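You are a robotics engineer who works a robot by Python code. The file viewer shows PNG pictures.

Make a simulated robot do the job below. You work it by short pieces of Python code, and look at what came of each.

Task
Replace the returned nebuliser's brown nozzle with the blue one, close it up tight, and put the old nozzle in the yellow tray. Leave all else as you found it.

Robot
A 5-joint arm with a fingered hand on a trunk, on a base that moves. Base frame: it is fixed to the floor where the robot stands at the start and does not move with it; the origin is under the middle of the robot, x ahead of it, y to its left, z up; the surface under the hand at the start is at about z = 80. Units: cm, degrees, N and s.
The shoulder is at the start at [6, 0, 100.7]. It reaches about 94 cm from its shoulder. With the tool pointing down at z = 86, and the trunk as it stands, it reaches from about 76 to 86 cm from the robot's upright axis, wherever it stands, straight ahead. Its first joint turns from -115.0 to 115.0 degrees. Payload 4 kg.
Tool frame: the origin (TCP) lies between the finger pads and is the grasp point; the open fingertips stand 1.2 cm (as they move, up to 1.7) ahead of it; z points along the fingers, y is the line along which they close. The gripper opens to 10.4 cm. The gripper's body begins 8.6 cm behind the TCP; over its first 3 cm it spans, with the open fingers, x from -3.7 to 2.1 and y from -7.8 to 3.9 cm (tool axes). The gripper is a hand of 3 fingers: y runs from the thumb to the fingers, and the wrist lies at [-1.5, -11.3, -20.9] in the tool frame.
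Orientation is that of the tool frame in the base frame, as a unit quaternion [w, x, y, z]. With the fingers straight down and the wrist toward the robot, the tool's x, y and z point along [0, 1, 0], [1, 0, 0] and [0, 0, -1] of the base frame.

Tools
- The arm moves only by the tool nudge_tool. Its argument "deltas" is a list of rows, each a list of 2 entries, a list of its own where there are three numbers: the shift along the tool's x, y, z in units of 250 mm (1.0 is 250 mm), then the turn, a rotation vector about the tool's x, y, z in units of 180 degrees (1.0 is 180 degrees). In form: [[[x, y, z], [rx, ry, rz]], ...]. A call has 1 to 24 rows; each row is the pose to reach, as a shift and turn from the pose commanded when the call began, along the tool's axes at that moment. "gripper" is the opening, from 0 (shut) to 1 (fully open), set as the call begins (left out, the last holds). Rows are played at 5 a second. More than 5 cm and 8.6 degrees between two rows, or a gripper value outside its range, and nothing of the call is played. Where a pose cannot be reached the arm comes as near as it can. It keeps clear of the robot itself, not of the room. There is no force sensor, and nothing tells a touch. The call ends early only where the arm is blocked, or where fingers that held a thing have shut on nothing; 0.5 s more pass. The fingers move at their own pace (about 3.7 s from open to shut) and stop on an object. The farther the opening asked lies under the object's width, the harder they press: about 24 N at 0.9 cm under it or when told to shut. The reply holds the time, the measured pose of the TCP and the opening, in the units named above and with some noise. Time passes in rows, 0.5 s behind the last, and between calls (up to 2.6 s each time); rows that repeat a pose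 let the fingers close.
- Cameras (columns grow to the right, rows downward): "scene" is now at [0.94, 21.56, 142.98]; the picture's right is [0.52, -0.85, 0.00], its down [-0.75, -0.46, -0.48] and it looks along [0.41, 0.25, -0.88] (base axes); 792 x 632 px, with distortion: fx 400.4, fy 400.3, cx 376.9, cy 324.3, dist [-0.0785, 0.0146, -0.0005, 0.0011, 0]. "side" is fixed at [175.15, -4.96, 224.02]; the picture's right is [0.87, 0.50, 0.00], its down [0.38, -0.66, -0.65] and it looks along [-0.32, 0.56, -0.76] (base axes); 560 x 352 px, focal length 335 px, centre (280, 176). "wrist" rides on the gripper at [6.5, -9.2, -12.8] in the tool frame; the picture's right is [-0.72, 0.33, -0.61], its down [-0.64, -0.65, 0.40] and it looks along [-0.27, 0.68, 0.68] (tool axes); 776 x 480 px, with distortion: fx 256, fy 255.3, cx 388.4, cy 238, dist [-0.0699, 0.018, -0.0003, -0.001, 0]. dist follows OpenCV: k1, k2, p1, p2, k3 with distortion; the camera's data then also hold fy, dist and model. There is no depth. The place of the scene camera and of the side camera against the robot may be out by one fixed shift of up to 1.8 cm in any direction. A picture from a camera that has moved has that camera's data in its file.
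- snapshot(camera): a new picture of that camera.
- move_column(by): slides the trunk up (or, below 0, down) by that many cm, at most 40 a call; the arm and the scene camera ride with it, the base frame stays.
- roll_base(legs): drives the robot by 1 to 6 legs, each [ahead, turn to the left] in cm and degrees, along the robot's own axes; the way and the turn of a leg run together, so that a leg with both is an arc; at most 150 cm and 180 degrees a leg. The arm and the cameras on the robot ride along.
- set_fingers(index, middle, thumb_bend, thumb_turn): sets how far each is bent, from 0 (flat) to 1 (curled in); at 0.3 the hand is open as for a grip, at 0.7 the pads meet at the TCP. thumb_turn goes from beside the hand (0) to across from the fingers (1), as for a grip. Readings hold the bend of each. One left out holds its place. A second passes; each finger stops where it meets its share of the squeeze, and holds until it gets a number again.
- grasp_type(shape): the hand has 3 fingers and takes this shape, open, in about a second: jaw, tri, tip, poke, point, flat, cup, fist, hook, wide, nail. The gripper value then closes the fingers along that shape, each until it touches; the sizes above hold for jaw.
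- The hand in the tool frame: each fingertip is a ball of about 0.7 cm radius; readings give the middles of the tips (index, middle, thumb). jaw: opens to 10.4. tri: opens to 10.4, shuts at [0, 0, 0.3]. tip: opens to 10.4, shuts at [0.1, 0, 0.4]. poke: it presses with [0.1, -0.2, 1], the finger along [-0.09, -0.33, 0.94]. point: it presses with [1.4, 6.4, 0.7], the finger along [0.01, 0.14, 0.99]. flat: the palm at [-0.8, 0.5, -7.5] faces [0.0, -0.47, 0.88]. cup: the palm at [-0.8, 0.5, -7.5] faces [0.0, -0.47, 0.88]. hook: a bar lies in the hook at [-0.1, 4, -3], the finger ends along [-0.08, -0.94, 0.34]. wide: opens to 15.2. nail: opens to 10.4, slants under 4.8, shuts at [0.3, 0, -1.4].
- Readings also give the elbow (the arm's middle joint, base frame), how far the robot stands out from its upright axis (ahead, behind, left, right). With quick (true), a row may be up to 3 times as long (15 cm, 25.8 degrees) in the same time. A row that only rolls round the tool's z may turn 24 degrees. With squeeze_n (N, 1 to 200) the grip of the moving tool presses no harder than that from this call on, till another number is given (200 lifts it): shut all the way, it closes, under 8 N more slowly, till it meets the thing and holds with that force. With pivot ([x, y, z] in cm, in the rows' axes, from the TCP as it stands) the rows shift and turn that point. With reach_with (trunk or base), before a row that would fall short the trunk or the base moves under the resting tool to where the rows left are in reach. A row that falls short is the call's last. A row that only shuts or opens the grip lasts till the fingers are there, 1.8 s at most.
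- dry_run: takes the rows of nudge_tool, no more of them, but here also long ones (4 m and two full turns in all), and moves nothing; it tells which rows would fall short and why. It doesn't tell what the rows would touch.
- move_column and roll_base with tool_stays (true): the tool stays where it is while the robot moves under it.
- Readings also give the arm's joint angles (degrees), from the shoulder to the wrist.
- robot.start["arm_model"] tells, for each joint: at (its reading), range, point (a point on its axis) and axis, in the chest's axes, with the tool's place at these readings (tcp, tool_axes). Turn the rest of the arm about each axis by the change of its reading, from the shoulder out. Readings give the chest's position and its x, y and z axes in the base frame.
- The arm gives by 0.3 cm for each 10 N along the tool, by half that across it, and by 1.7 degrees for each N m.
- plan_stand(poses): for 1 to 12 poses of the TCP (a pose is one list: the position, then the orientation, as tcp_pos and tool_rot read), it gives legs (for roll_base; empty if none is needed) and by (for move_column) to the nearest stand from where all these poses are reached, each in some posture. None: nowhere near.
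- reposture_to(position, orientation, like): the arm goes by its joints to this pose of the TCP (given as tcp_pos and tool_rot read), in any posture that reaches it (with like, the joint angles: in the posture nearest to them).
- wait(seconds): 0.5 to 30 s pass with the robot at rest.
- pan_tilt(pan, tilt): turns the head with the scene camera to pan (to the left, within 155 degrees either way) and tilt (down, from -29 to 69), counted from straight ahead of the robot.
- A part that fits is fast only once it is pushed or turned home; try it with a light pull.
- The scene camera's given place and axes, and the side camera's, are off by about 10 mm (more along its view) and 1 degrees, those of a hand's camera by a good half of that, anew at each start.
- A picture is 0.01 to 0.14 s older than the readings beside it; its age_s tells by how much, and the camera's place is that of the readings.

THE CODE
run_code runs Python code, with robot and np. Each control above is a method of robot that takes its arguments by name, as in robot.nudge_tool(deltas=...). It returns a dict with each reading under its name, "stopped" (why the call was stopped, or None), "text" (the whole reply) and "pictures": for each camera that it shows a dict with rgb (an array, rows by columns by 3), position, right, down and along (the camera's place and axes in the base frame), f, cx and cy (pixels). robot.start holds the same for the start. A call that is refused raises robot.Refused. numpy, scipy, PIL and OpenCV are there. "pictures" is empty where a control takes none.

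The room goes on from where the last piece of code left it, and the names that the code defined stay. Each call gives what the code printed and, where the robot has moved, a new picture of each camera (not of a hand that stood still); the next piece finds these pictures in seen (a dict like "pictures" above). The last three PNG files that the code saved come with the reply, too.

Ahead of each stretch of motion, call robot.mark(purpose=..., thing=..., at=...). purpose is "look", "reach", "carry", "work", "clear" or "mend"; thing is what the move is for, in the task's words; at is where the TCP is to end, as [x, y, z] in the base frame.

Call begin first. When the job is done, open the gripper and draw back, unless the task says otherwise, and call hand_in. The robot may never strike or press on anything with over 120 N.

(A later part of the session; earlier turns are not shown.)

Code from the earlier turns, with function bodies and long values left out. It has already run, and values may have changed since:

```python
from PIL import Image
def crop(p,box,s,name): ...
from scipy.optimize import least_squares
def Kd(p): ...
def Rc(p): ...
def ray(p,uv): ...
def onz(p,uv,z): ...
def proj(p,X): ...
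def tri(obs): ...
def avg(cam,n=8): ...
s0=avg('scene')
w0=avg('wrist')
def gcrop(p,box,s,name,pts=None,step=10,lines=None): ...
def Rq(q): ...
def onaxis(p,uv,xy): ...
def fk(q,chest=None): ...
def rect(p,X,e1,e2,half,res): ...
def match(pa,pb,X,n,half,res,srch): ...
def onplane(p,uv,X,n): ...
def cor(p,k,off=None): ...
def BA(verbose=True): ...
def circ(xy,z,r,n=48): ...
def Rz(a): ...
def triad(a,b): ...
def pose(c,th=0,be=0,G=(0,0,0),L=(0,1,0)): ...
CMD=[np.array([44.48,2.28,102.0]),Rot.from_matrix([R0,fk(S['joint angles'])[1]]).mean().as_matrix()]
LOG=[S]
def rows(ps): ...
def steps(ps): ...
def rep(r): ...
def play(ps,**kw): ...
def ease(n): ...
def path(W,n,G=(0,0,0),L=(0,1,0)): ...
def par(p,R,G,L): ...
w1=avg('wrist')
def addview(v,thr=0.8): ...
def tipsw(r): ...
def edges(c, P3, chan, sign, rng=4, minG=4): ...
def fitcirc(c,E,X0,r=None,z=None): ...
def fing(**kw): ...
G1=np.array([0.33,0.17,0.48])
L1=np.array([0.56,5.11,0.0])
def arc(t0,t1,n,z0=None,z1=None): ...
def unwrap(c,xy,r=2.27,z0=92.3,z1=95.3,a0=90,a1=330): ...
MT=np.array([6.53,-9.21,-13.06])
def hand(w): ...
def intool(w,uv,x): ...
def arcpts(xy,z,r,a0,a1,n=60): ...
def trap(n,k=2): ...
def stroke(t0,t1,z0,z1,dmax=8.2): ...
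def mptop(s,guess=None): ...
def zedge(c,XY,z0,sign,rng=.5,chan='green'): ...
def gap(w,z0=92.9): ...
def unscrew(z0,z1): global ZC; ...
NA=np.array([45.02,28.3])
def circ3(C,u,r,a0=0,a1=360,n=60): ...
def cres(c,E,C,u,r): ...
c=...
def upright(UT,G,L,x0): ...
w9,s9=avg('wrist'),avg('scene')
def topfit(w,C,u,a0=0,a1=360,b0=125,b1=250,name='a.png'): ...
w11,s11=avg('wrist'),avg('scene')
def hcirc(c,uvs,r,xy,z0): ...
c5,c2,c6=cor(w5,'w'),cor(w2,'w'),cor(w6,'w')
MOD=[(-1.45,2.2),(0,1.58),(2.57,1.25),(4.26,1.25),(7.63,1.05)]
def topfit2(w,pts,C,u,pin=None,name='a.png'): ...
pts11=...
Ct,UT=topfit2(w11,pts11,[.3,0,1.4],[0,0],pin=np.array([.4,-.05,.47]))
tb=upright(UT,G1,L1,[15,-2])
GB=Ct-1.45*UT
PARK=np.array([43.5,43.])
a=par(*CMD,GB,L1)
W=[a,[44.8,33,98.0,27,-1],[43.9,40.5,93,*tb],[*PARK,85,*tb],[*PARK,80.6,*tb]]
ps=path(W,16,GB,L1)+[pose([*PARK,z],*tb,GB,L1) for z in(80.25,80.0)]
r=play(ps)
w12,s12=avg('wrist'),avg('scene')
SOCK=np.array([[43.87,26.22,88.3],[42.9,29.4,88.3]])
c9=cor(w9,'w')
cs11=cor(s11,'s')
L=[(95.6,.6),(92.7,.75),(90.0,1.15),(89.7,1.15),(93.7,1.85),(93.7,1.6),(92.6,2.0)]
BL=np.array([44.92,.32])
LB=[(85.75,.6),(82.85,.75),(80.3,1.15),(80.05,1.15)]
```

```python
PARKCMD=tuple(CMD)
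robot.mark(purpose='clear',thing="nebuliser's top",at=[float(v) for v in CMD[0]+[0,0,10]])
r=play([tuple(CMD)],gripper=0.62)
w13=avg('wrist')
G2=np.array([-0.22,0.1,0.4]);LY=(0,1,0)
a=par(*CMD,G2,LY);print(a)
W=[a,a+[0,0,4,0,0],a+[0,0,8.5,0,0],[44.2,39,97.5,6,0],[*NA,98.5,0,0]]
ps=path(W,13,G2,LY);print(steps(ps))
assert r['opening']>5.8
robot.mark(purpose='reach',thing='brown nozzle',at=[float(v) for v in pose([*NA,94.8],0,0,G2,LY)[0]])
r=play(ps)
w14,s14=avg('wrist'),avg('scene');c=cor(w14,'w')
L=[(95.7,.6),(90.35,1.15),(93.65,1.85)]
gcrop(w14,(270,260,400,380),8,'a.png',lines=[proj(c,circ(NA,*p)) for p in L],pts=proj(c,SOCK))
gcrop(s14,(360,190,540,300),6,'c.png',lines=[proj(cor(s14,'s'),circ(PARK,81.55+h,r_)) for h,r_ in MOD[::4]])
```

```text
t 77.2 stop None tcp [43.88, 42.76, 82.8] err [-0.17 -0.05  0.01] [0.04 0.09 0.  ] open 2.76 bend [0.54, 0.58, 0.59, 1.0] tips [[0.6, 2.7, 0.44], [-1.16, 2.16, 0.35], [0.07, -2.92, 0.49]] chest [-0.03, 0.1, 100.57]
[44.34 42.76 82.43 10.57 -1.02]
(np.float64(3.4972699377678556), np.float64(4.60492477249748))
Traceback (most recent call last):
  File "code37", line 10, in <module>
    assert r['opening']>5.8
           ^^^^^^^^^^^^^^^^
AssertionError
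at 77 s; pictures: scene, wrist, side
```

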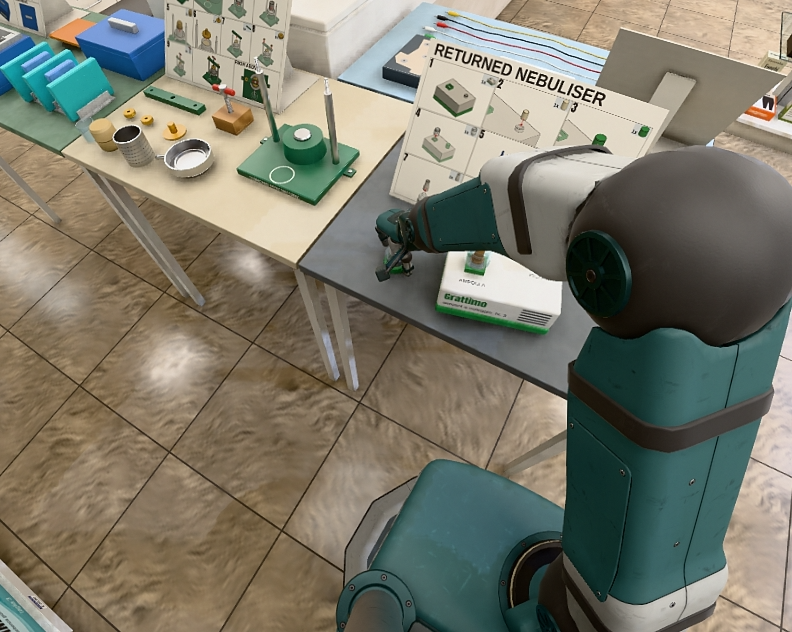

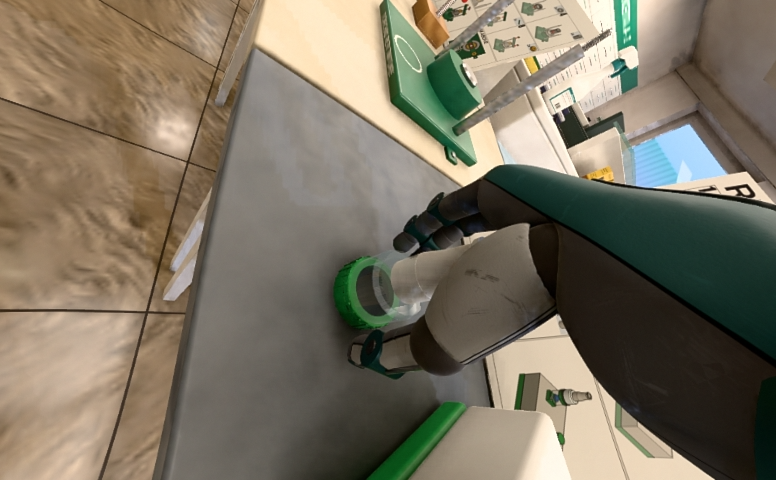

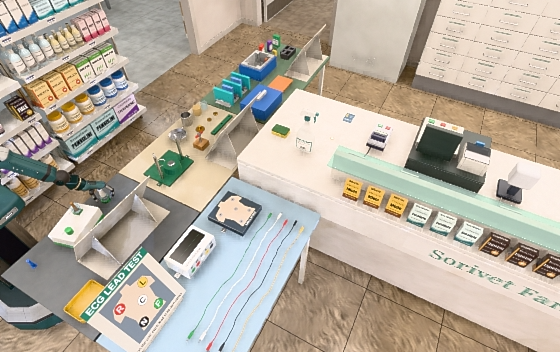

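```python
w13=avg('wrist')
robot.mark(purpose='reach',thing='brown nozzle',at=[float(v) for v in pose([*NA,94.8],0,0,G2,LY)[0]])
r=play(ps)
w14,s14=avg('wrist'),avg('scene');c=cor(w14,'w')
L=[(95.7,.6),(90.35,1.15),(93.65,1.85)]
gcrop(w14,(270,260,400,380),8,'a.png',lines=[proj(c,circ(NA,*p)) for p in L],pts=proj(c,SOCK))
gcrop(w13,(320,225,490,345),7,'b.png',lines=[proj(cor(w13,'w'),circ(PARK,81.55+h,r_)) for h,r_ in MOD])
gcrop(s14,(360,190,540,300),6,'c.png',lines=[proj(cor(s14,'s'),circ(PARK,81.55+h,r_)) for h,r_ in MOD[::4]])
```

```text
t 80.6 stop None tcp [44.64, 28.52, 98.76] err [-0.17  0.1  -0.14] [ 0.15 -0.21  0.04] open 6.32 bend [0.45, 0.45, 0.47, 0.99] tips [[0.57, 3.95, 0.38], [-1.11, 3.86, 0.41], [-0.02, -4.12, 0.31]] chest [-0.03, 0.09, 100.58]
at 81 s; pictures: scene, wrist, side, a.png, b.png, c.png
```

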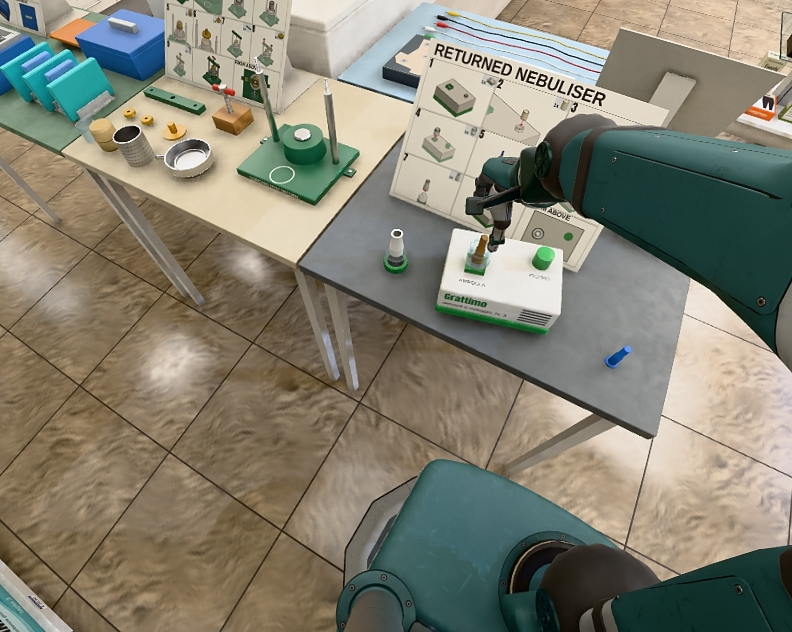

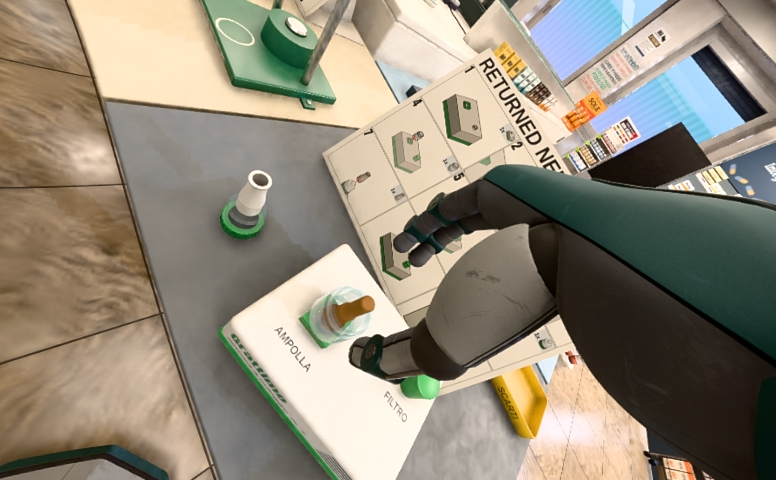

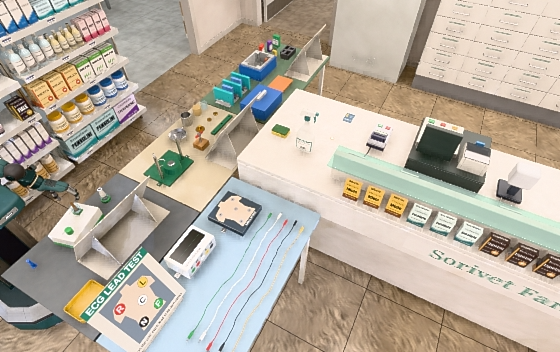

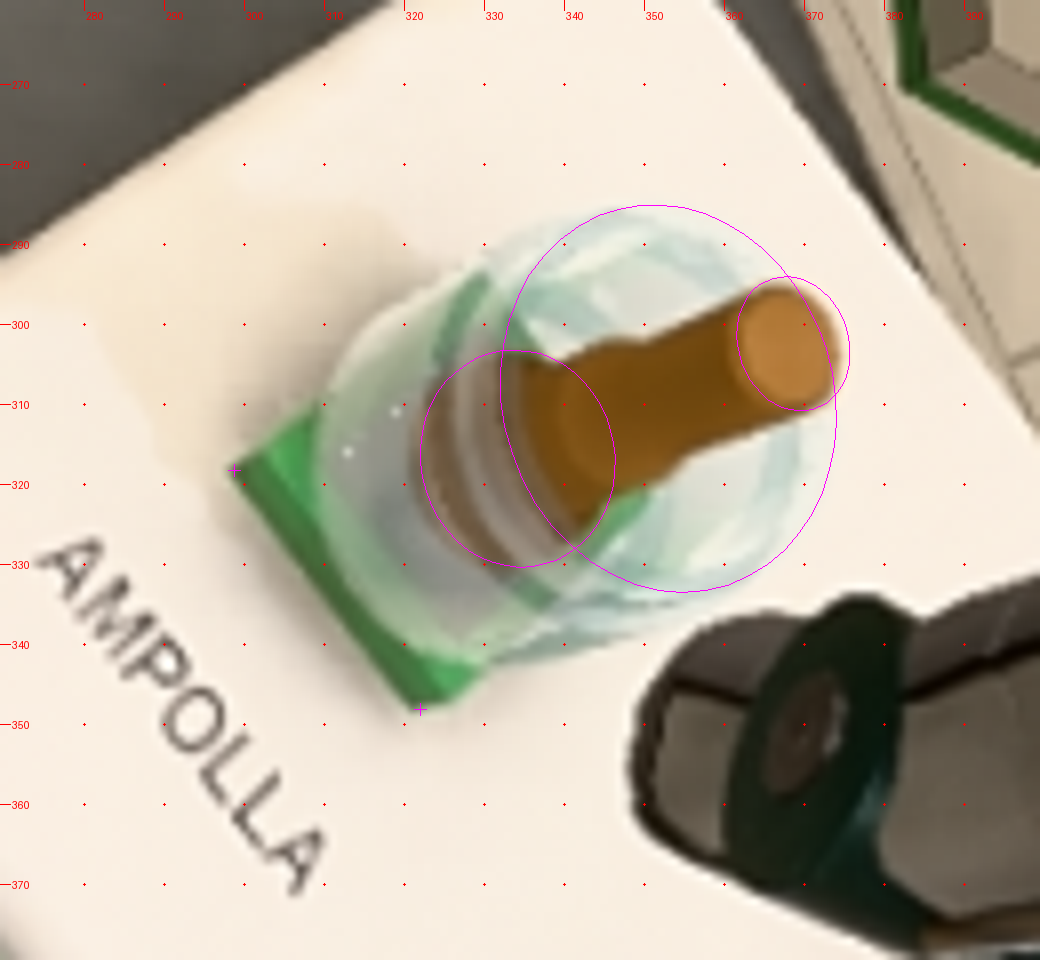

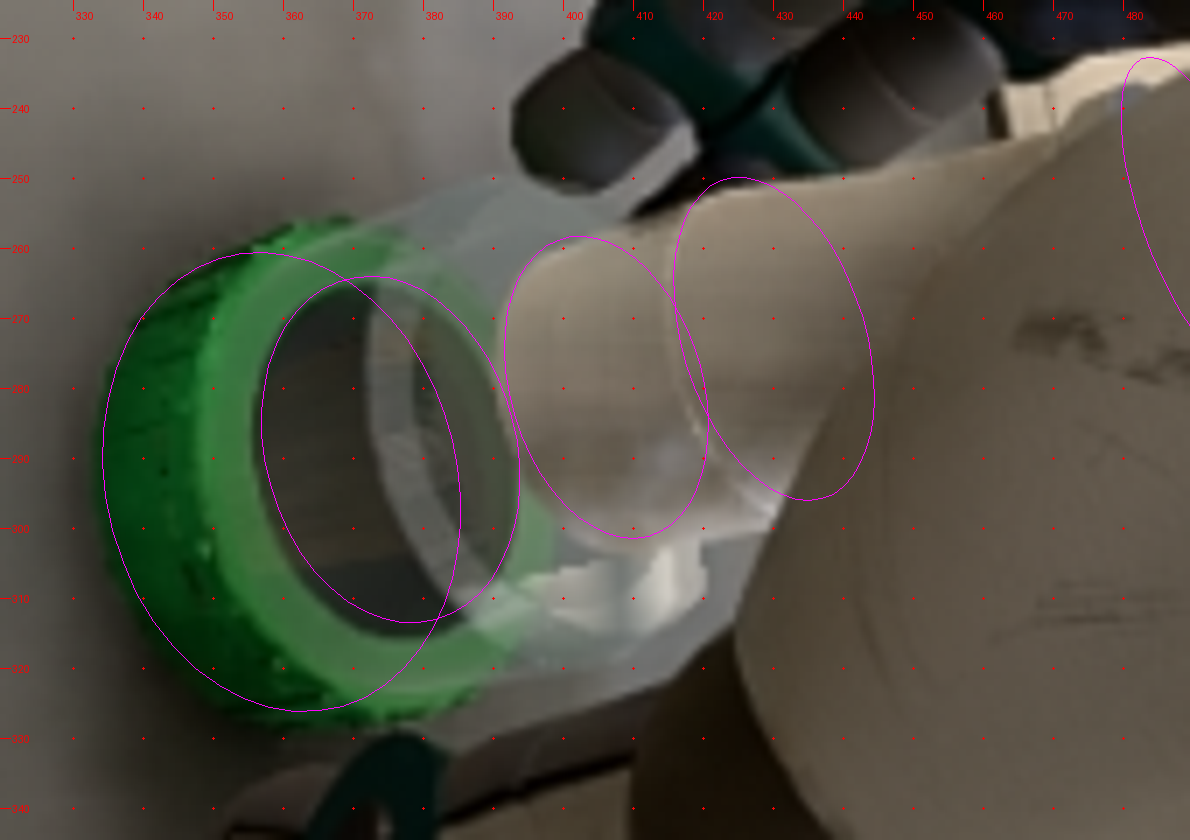

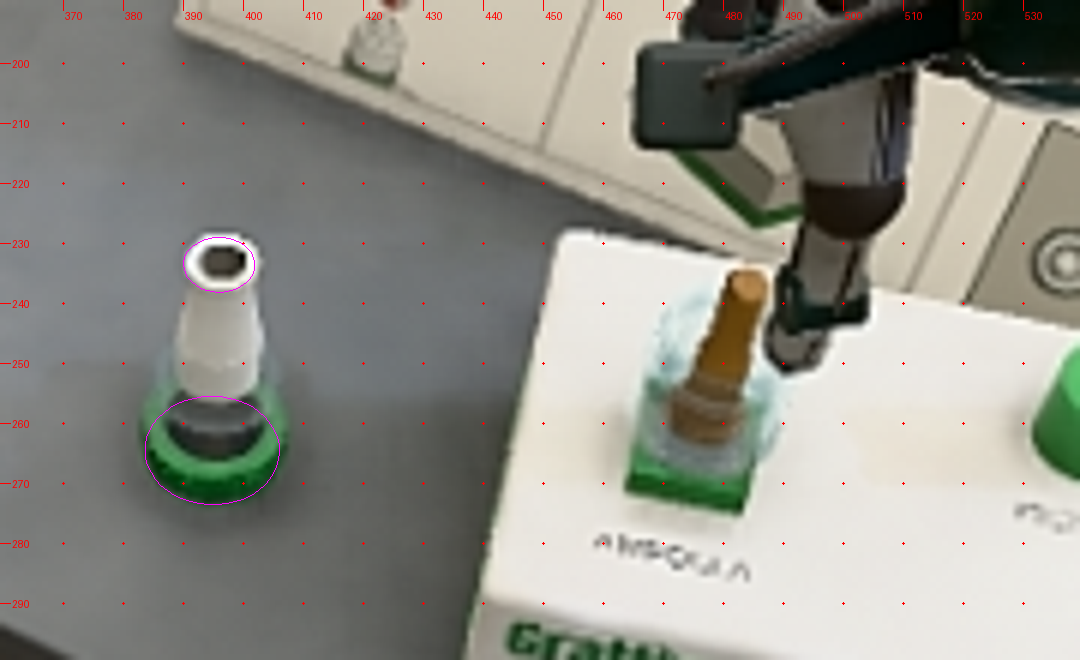

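```python
print(np.mean([np.array(l['tcp_pos'])-l['cmd'][0] for l in LOG],0))
NC=np.array([45.05,28.28])
ps=path([par(*CMD,G2,LY),[*NC,94.8,0,0]],5,G2,LY)
r=play(ps+[ps[-1]]*6,gripper=0,squeeze_n=16);print(r['chest axes'])
w15,s15=avg('wrist'),avg('scene');c=cor(w15,'w')
gcrop(w15,(290,220,450,350),7,'a.png',lines=[proj(c,circ(NA,*p)) for p in L[:1]],pts=proj(c,SOCK))
gcrop(s15,(450,200,530,290),10,'c.png')
```

```text
[-0.11 -0.   -0.02]
t 83.3 stop None tcp [44.51, 28.44, 95.13] err [-0.33  0.03 -0.07] [ 0.15 -0.21  0.08] open 0.45 bend [0.7, 0.7, 0.66, 1.0] tips [[0.58, 0.57, 0.34], [-1.13, 0.67, 0.43], [0.02, -1.26, 0.35]] chest [-0.03, 0.11, 100.58]
[[1.0, 0.0, -0.0001], [0.0, 1.0, -0.0003], [0.0001, 0.0003, 1.0]]
at 83 s; pictures: scene, wrist, side, a.png, c.png
```

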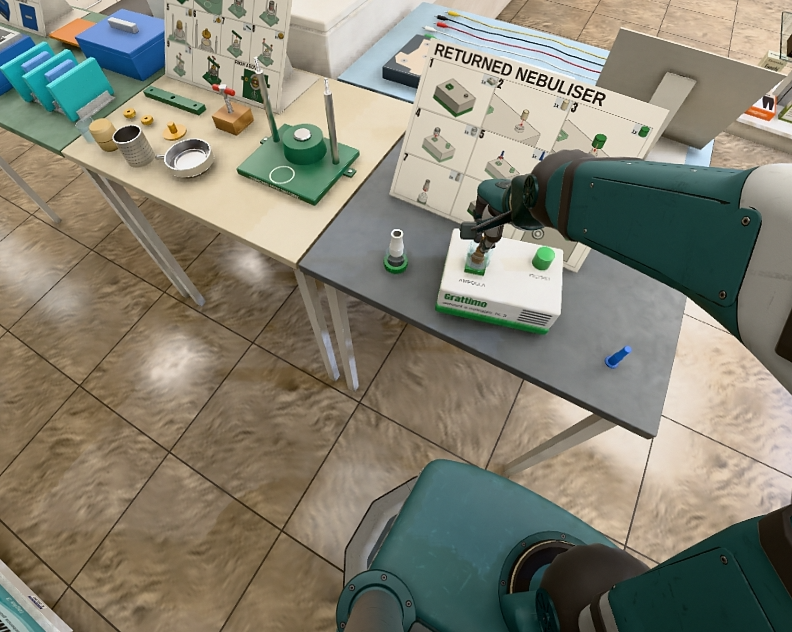

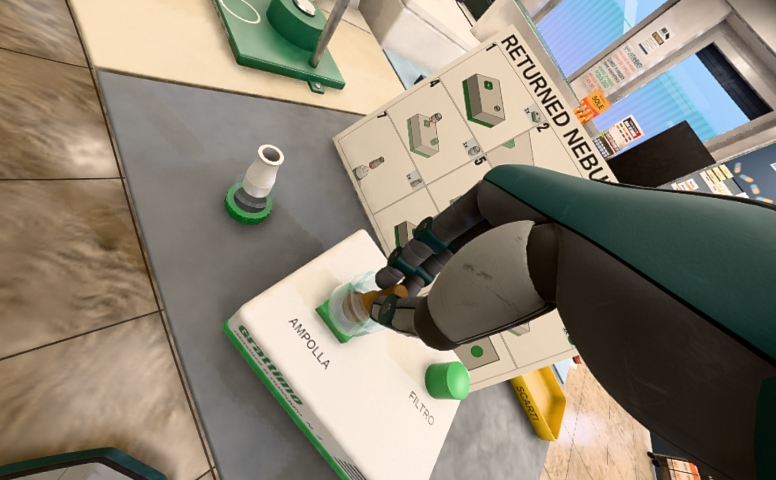

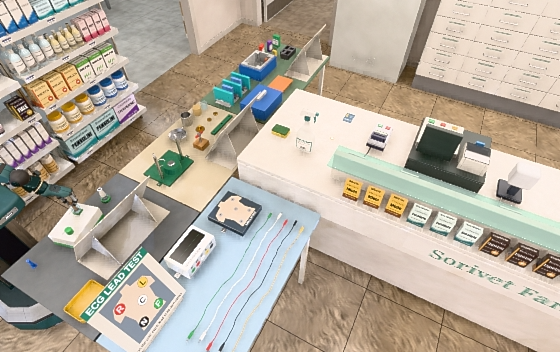

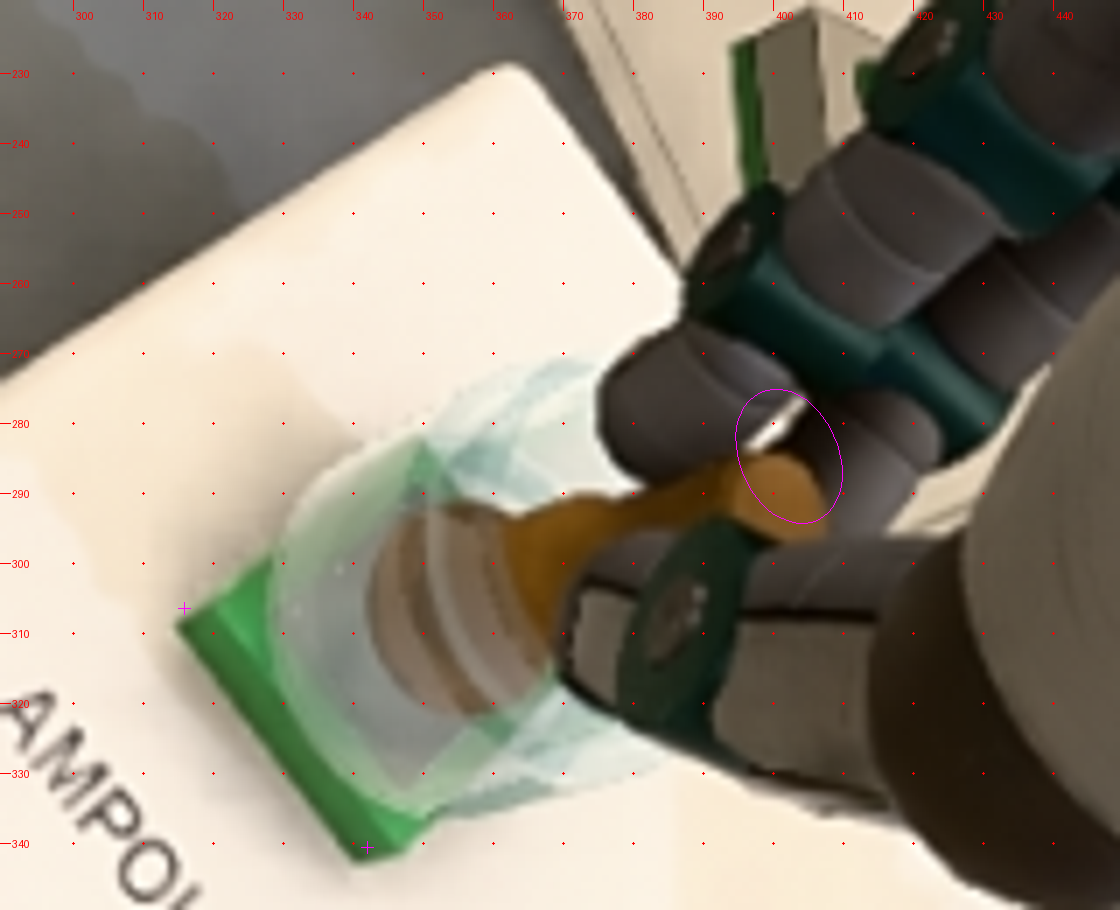

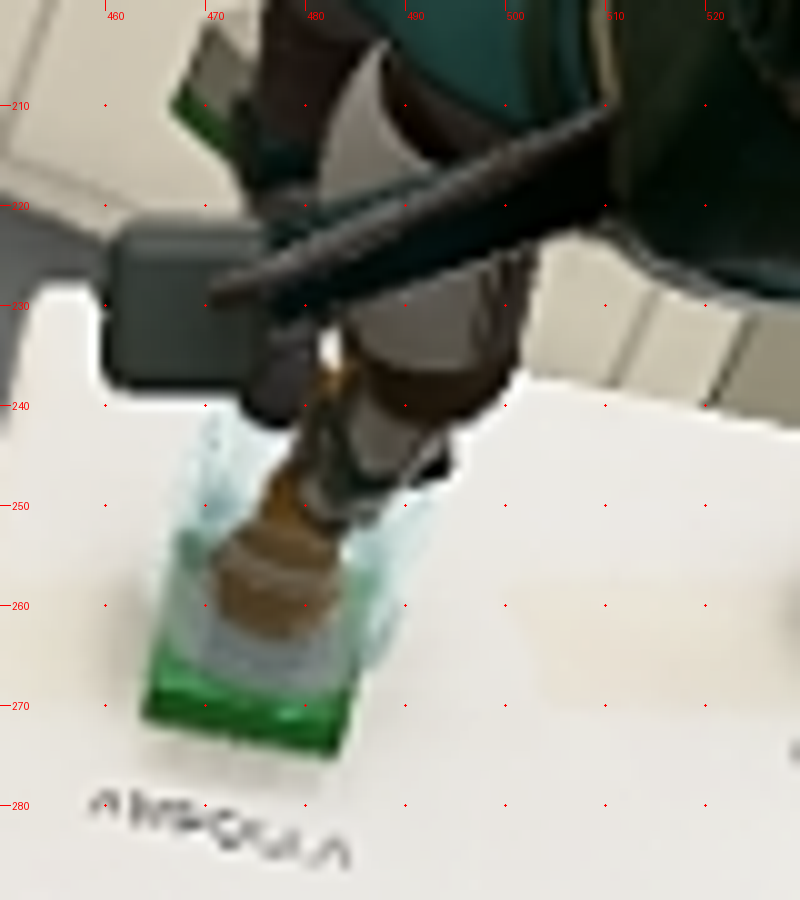

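```python
G2=np.array([-0.24,-0.13,0.4])
robot.mark(purpose='carry',thing='brown nozzle',at=[80.,1.5,85.5])
ps=[pose([*NC,z],0,0,G2,LY) for z in(94.9,95.2,95.7,96.4,97.3,98.4,99.5,100.2)]
r=play(ps);print(r['chest axes'])
w16,s16=avg('wrist'),avg('scene');c=cor(w16,'w')
gcrop(w16,(280,250,440,370),7,'a.png',lines=[proj(c,circ(NA,*p)) for p in L[2:]],pts=proj(c,SOCK))
gcrop(s16,(450,190,530,290),10,'c.png')
```

```text
t 85.4 stop None tcp [45.05, 28.69, 100.61] err [0.03 0.14 0.01] [ 0.2  -0.36  0.06] open 0.36 bend [0.71, 0.7, 0.66, 1.0] tips [[0.62, 0.41, 0.38], [-1.13, 0.67, 0.43], [0.02, -1.26, 0.35]] chest [-0.04, 0.1, 100.58]
[[1.0, 0.0, 0.0], [0.0, 1.0, -0.0002], [0.0, 0.0002, 1.0]]
at 85 s; pictures: scene, wrist, side, a.png, c.png
```

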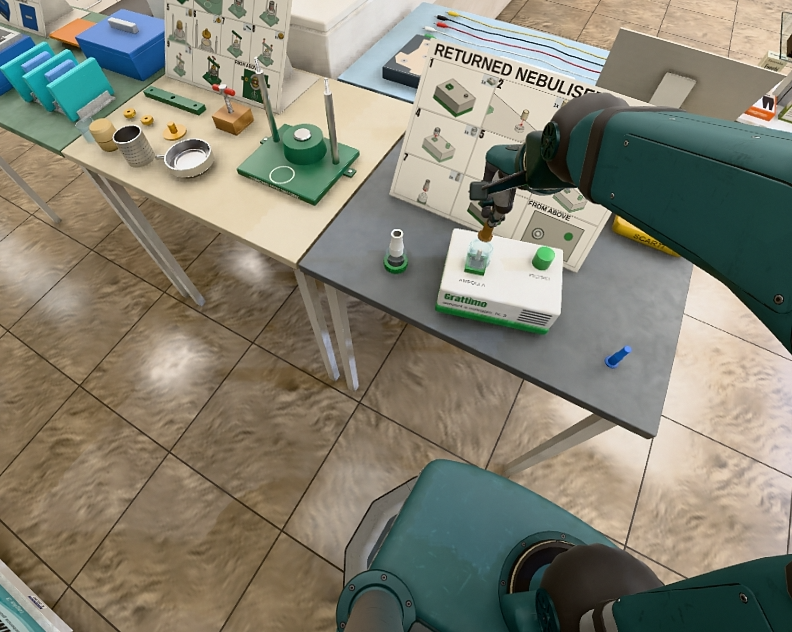

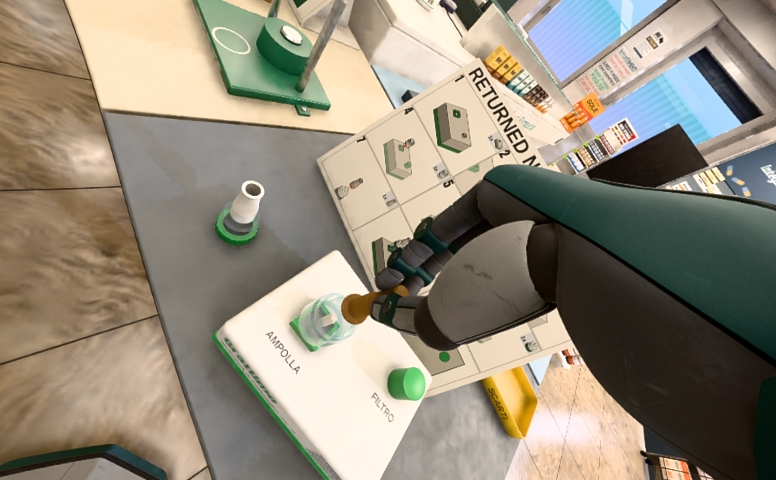

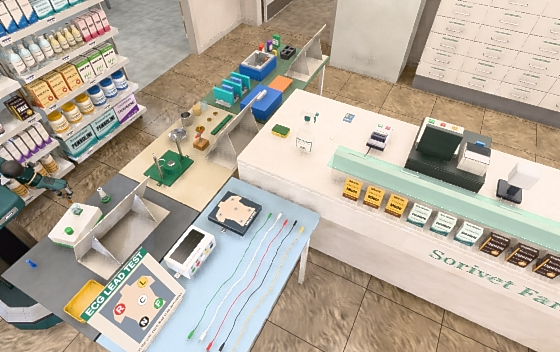

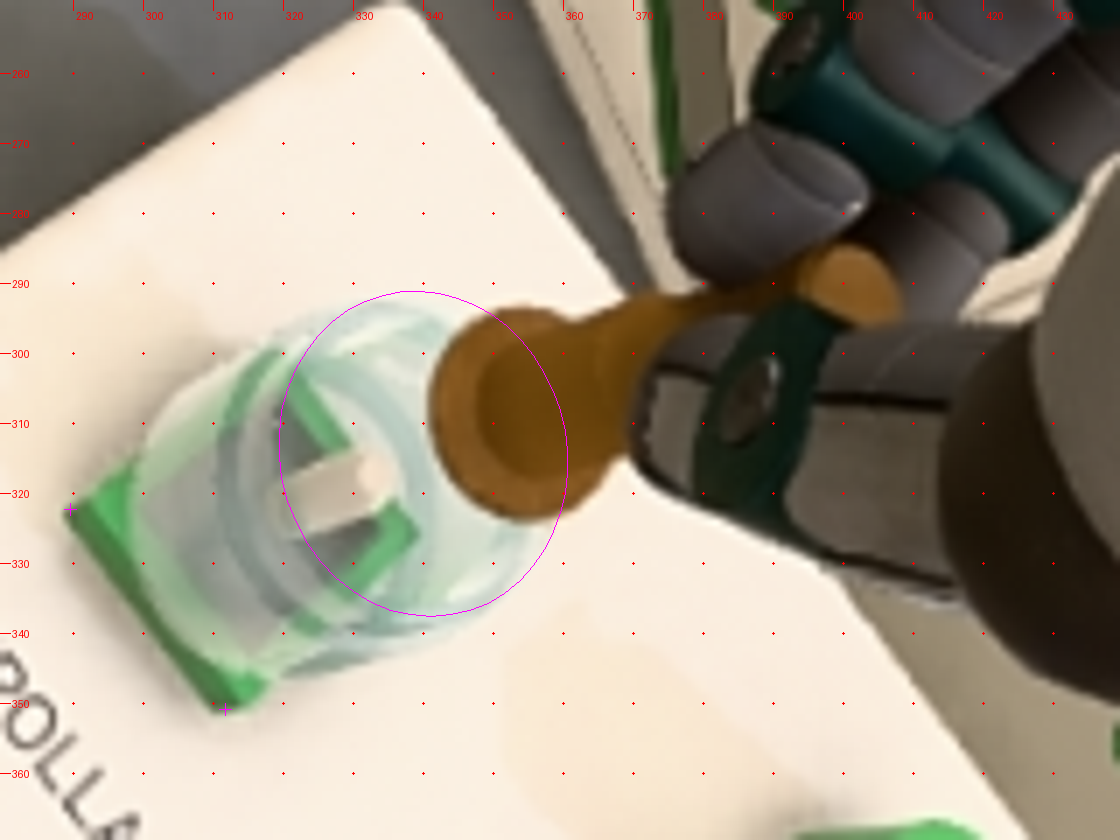

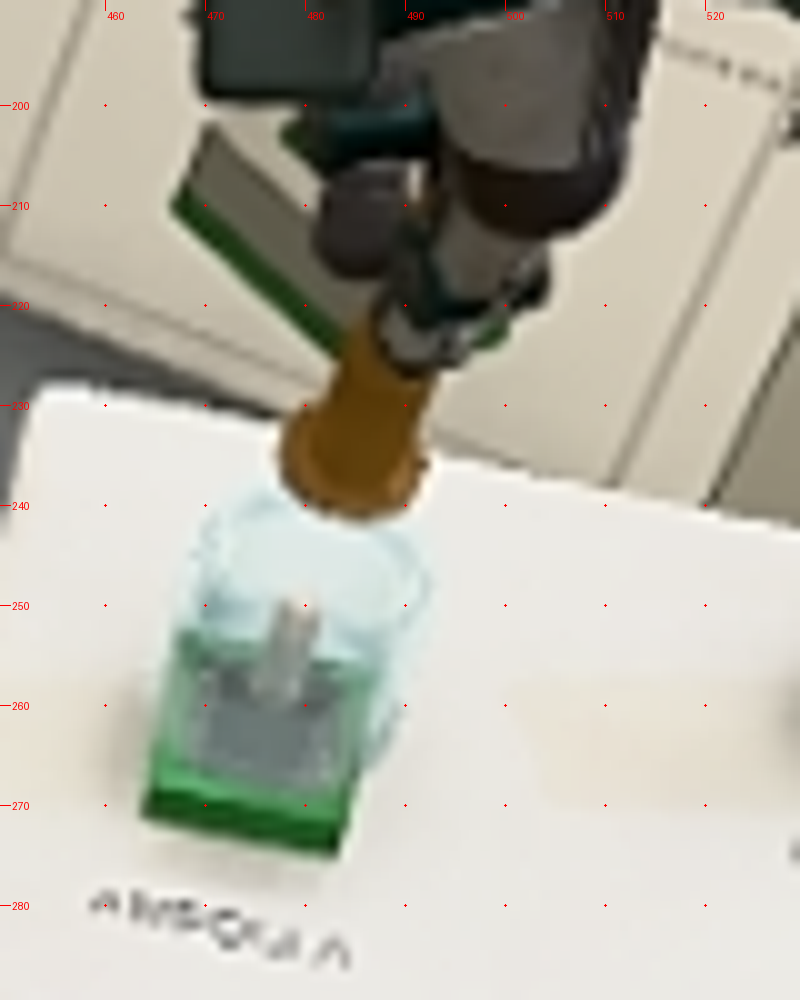

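```python
c16,cs16,cs,cw,c1=cor(w16,'w'),cor(s16,'s'),cor(s0,'s'),cor(w0,'w'),cor(w1,'w')
print('peg',tri([(c16,(333.3,317.8)),(cs16,(479.5,250.5))]),onaxis(c16,(333.3,317.8),[44.96,28.28]))
print('flange',tri([(c16,(354.8,308.5)),(cs16,(484.7,234.8))]))
p,R=hand(w16);X=tri([(c16,(354.8,308.5)),(cs16,(484.7,234.8))])[0];print(R.T@(X-p),R.T@(onz(c16,(401,293.5),101.1)-p),p-CMD[0])
print('card top right',tri([(cs,(669,110)),(cw,(440,42)),(c1,(524,98))]))
print('ecg top',tri([(cs,(619,28)),(c1,(434,42))]),tri([(cs,(783,72)),(c1,(582,77))]))
gcrop(s0,(600,180,710,265),9,'a.png');gcrop(w0,(345,135,440,230),9,'b.png');gcrop(w16,(470,355,550,445),9,'c.png')
```

```text
peg (array([44.84, 28.25, 92.52]), [0.03, 0.03]) [44.96 28.22 92.33]
flange (array([44.51, 28.24, 96.64]), [0.05, 0.05])
[ 0.17 -0.48  3.91] [-0.26 -0.2  -0.55] [-0.04 -0.19 -0.05]
card top right (array([ 74.6 ,  11.88, 106.66]), [0.03, 0.02, 0.03])
ecg top (array([ 96.31,  25.13, 106.81]), [0.04, 0.04]) (array([ 97.62,  -3.92, 106.73]), [0.36, 0.36])
at 85 s; pictures: a.png, b.png, c.png
```

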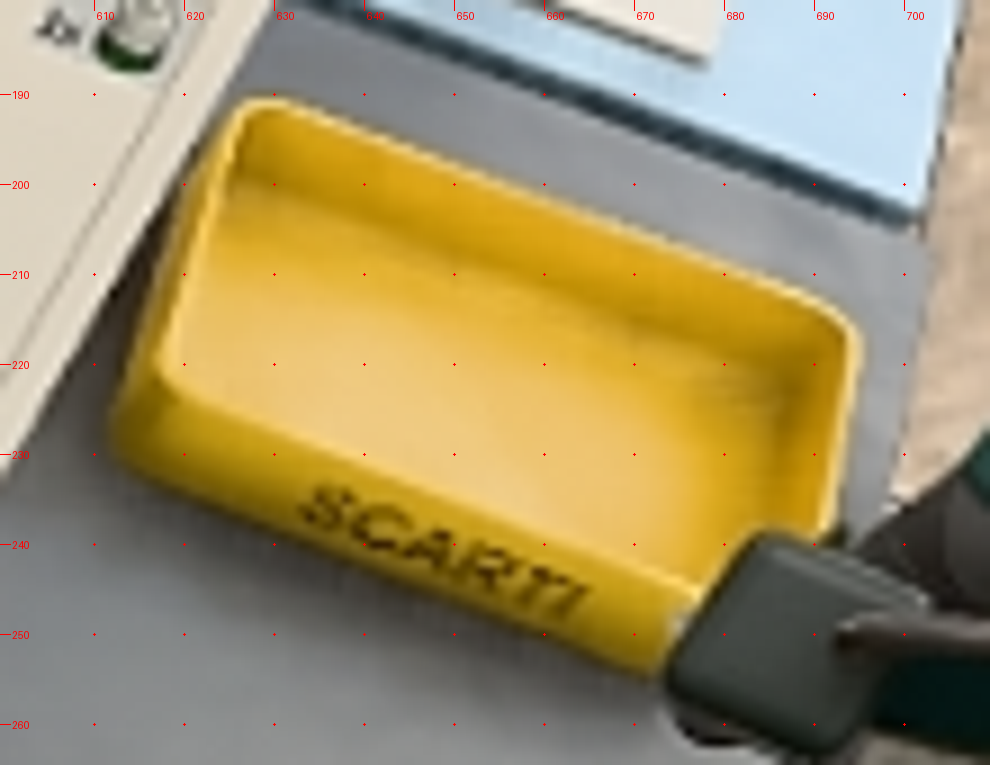

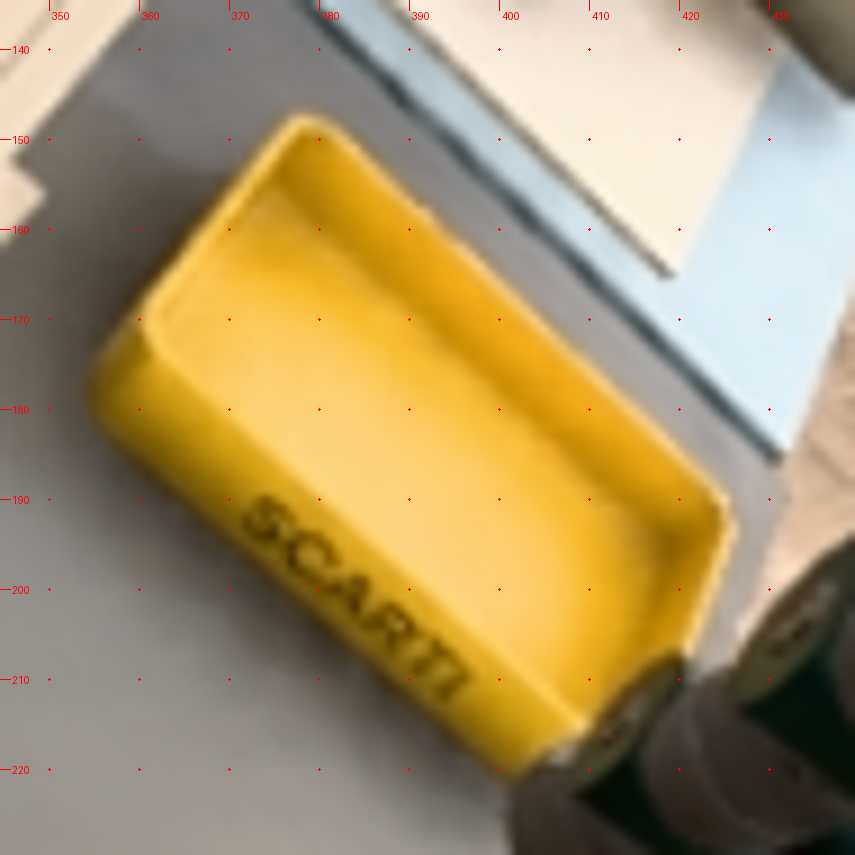

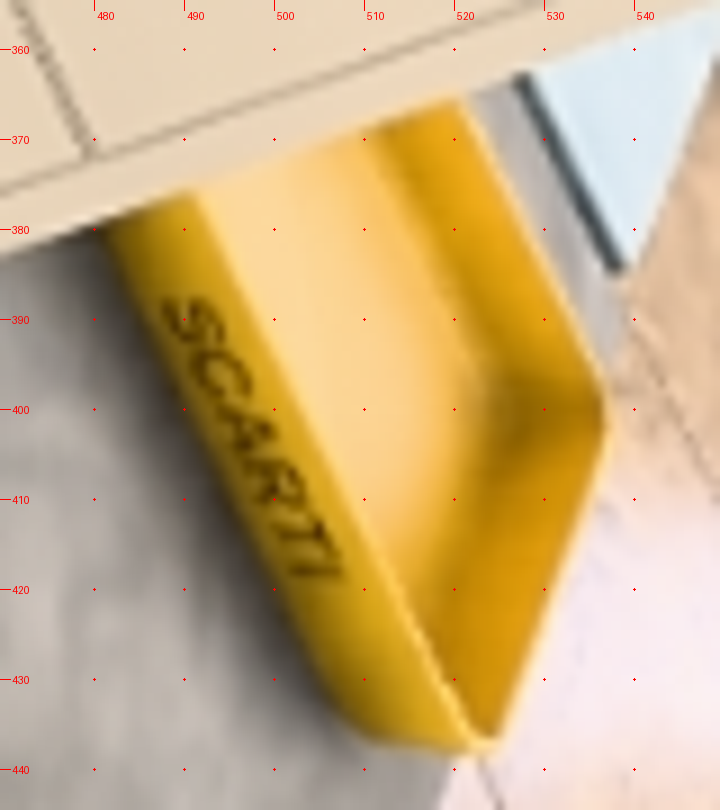

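```python
print(tri([(cs,(626.5,191.5)),(cw,(378.3,147.5))]),tri([(cs,(693.5,215.5)),(cw,(425.5,191.5)),(c16,(537,400))]),tri([(cs,(618,221)),(cw,(361,171))]))
TR=np.array([80.2,-0.8])
W=[par(*CMD,G2,LY),[50,16,100,0,0],[60,2.5,97,0,0],[76,-0.8,91.5,0,0],[*TR,87.8,0,0],[*TR,85.45,0,0]]
ps=path(W,20,G2,LY)+[pose([*TR,85.15],0,0,G2,LY)];print(steps(ps))
edge=np.array([[63,11.8,80]])+np.linspace(0,1,30)[:,None]*np.array([11.6,0,26.7])
card=np.vstack([edge+[-.028*y,y,0] for y in np.arange(0,43,1.)])
print([round(float(np.linalg.norm(card-(p+R@MT),axis=1).min()),1) for p,R in ps]);print([round(float(np.linalg.norm(card-(p+R@np.array([1,3.5,-4])),axis=1).min()),1) for p,R in ps]);print([round(float(np.linalg.norm(card-(p+R@np.array([0,0,5])),axis=1).min()),1) for p,R in ps])
d=robot.dry_run(deltas=rows(ps))['text'];print(d);assert 'every row' in d
robot.mark(purpose='carry',thing='brown nozzle',at=[float(v) for v in ps[-1][0]])
r=play(ps);print(r['chest axes'])
w17,s17=avg('wrist'),avg('scene')
Image.fromarray(np.vstack([i['rgb'][250:350,300:450] for i in (w16,w17)])).resize((900,1200),Image.BICUBIC).save('b.png')
```

```text
(array([83.92,  9.06, 83.43]), [0.07, 0.07]) (array([85.38, -5.33, 82.86]), [0.07, 0.12, 0.18]) (array([74.87,  8.44, 82.92]), [0.01, 0.01])
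(np.float64(4.633158208530636), np.float64(5.040274267833908))
[39.7, 39.5, 39.0, 38.2, 37.2, 35.7, 34.0, 31.6, 28.7, 25.4, 22.1, 18.3, 14.4, 11.0, 8.4, 6.5, 5.7, 5.6, 5.6, 5.6, 5.6]
[23.6, 23.2, 22.7, 21.9, 20.8, 19.5, 17.8, 15.6, 13.4, 12.0, 10.8, 10.1, 10.9, 12.6, 14.4, 16.5, 18.1, 18.6, 18.9, 19.0, 19.1]
[22.2, 21.9, 21.5, 20.8, 19.9, 18.6, 17.1, 15.1, 13.4, 12.4, 11.4, 11.0, 11.8, 13.5, 15.4, 17.4, 18.9, 19.4, 19.8, 19.9, 20.0]
every row is in reach
fingertips at the last pose, as now bent (base frame): [[80.7, 0.0, 85.1], [81.0, -1.7, 85.1], [79.0, -0.5, 85.2]]
t 90.0 stop None tcp [80.41, -0.49, 85.5] err [ 0.07  0.07 -0.05] [-0.08 -0.08  0.14] open 0.21 bend [0.7, 0.7, 0.66, 1.0] tips [[0.49, 0.36, 0.32], [-1.1, 0.64, 0.41], [-0.02, -1.27, 0.21]] chest [-0.03, 0.09, 100.58]
[[1.0, 0.0, -0.0001], [0.0, 1.0, -0.0001], [0.0001, 0.0001, 1.0]]
at 90 s; pictures: scene, wrist, side, b.png
```

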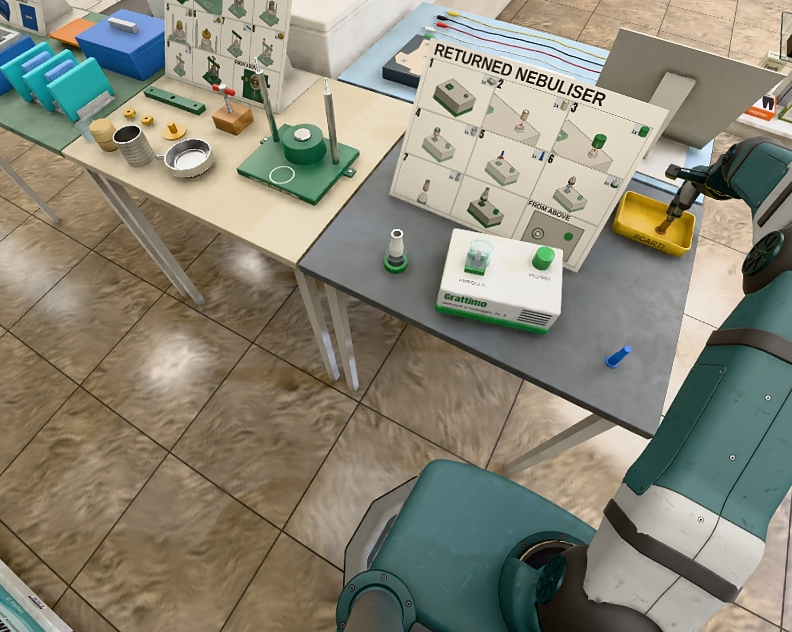

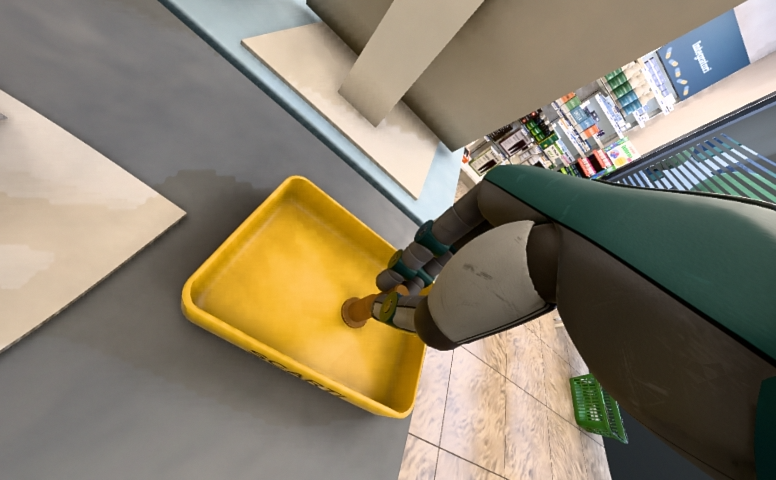

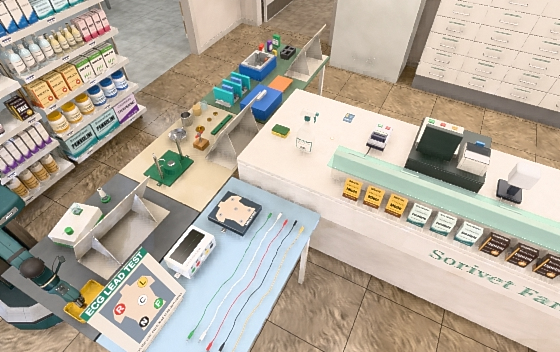

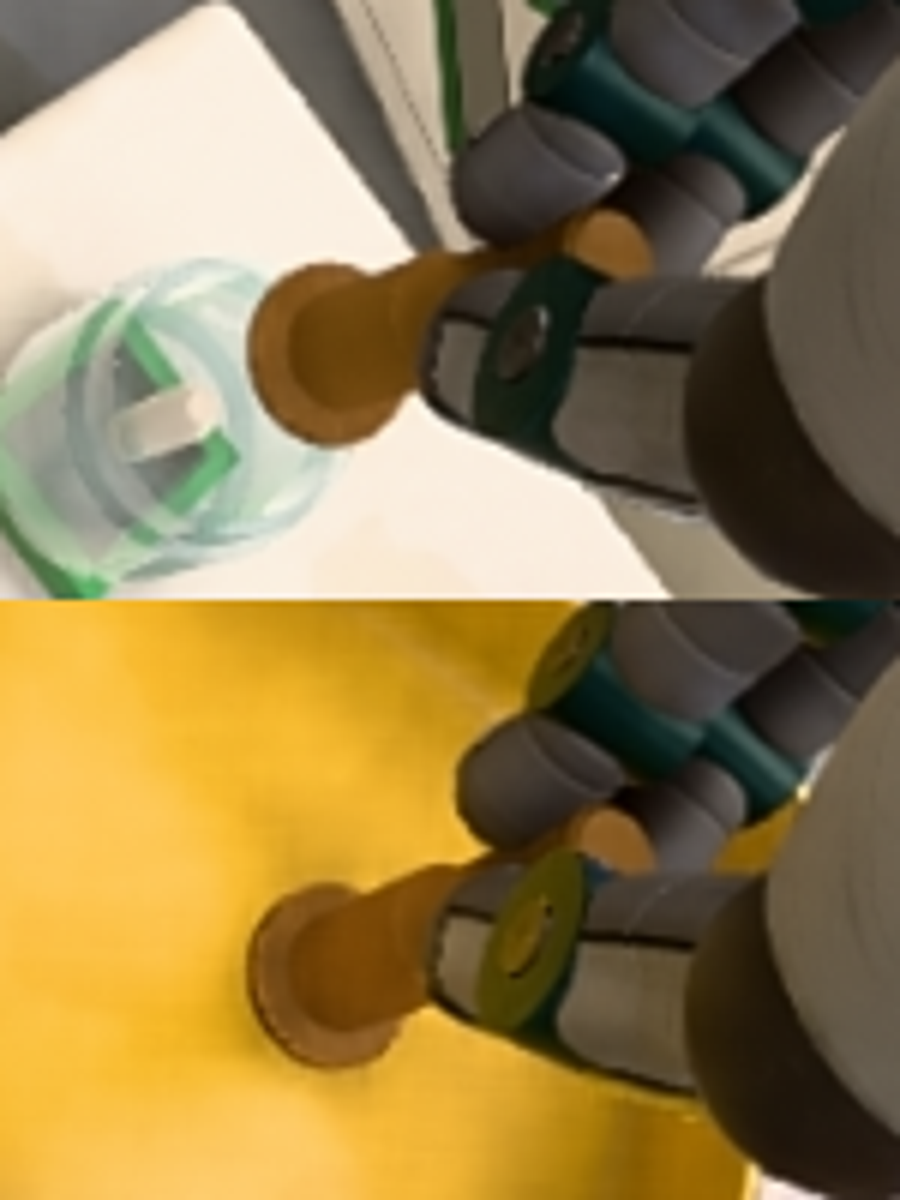

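```python
robot.mark(purpose='clear',thing='brown nozzle',at=[80.,-0.6,90.])
r=play([tuple(CMD)],gripper=0.36)
assert r['opening']>3
W=[par(*CMD,G2,LY),[*TR,88.2,0,0],[74,-0.8,91,0,0],[52,0,91.5,0,0],[*(BL+[.1,0]),88.5,0,0]]
ps=path(W,15,G2,LY);print(steps(ps))
d=robot.dry_run(deltas=rows(ps+[pose([*BL,84.8],0,0,G2,LY)]))['text'];print(d);assert 'every row' in d
robot.mark(purpose='reach',thing='blue nozzle',at=[float(v) for v in pose([*BL,84.8],0,0,G2,LY)[0]])
r=play(ps);print(r['joint angles'])
w18,s18=avg('wrist'),avg('scene');c=cor(w18,'w')
LB=[(85.7,.6),(80.35,1.15)]
gcrop(w18,(300,230,440,370),7,'a.png',lines=[proj(c,circ(BL,*p)) for p in LB],pts=proj(c,hand(w18)[0]+np.array(r['fingertips'])@hand(w18)[1].T))
gcrop(s18,(600,180,710,265),7,'b.png')
```

```text
t 91.2 stop None tcp [80.41, -0.5, 85.51] err [ 0.07  0.06 -0.04] [-0.08 -0.08  0.14] open 3.73 bend [0.55, 0.55, 0.56, 1.0] tips [[0.61, 2.59, 0.37], [-1.12, 2.5, 0.4], [-0.02, -2.72, 0.33]] chest [-0.03, 0.09, 100.58]
(np.float64(4.225182899280807), np.float64(0.09288797166860523))
every row is in reach
fingertips at the last pose, as now bent (base frame): [[47.6, 1.1, 84.8], [47.6, -0.6, 84.8], [42.3, 0.6, 84.9]]
t 94.7 stop None tcp [45.05, 0.44, 88.81] err [-0.11 -0.12 -0.09] [ 0.   -0.   -0.23] open 3.73 bend [0.55, 0.55, 0.55, 1.0] tips [[0.61, 2.59, 0.37], [-1.12, 2.5, 0.4], [-0.02, -2.72, 0.33]] chest [-0.03, 0.09, 100.58]
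[1.4, -2.4, 0.0, 143.0, 0.0, 2.4, 0.1]
at 95 s; pictures: scene, wrist, side, a.png, b.png
```

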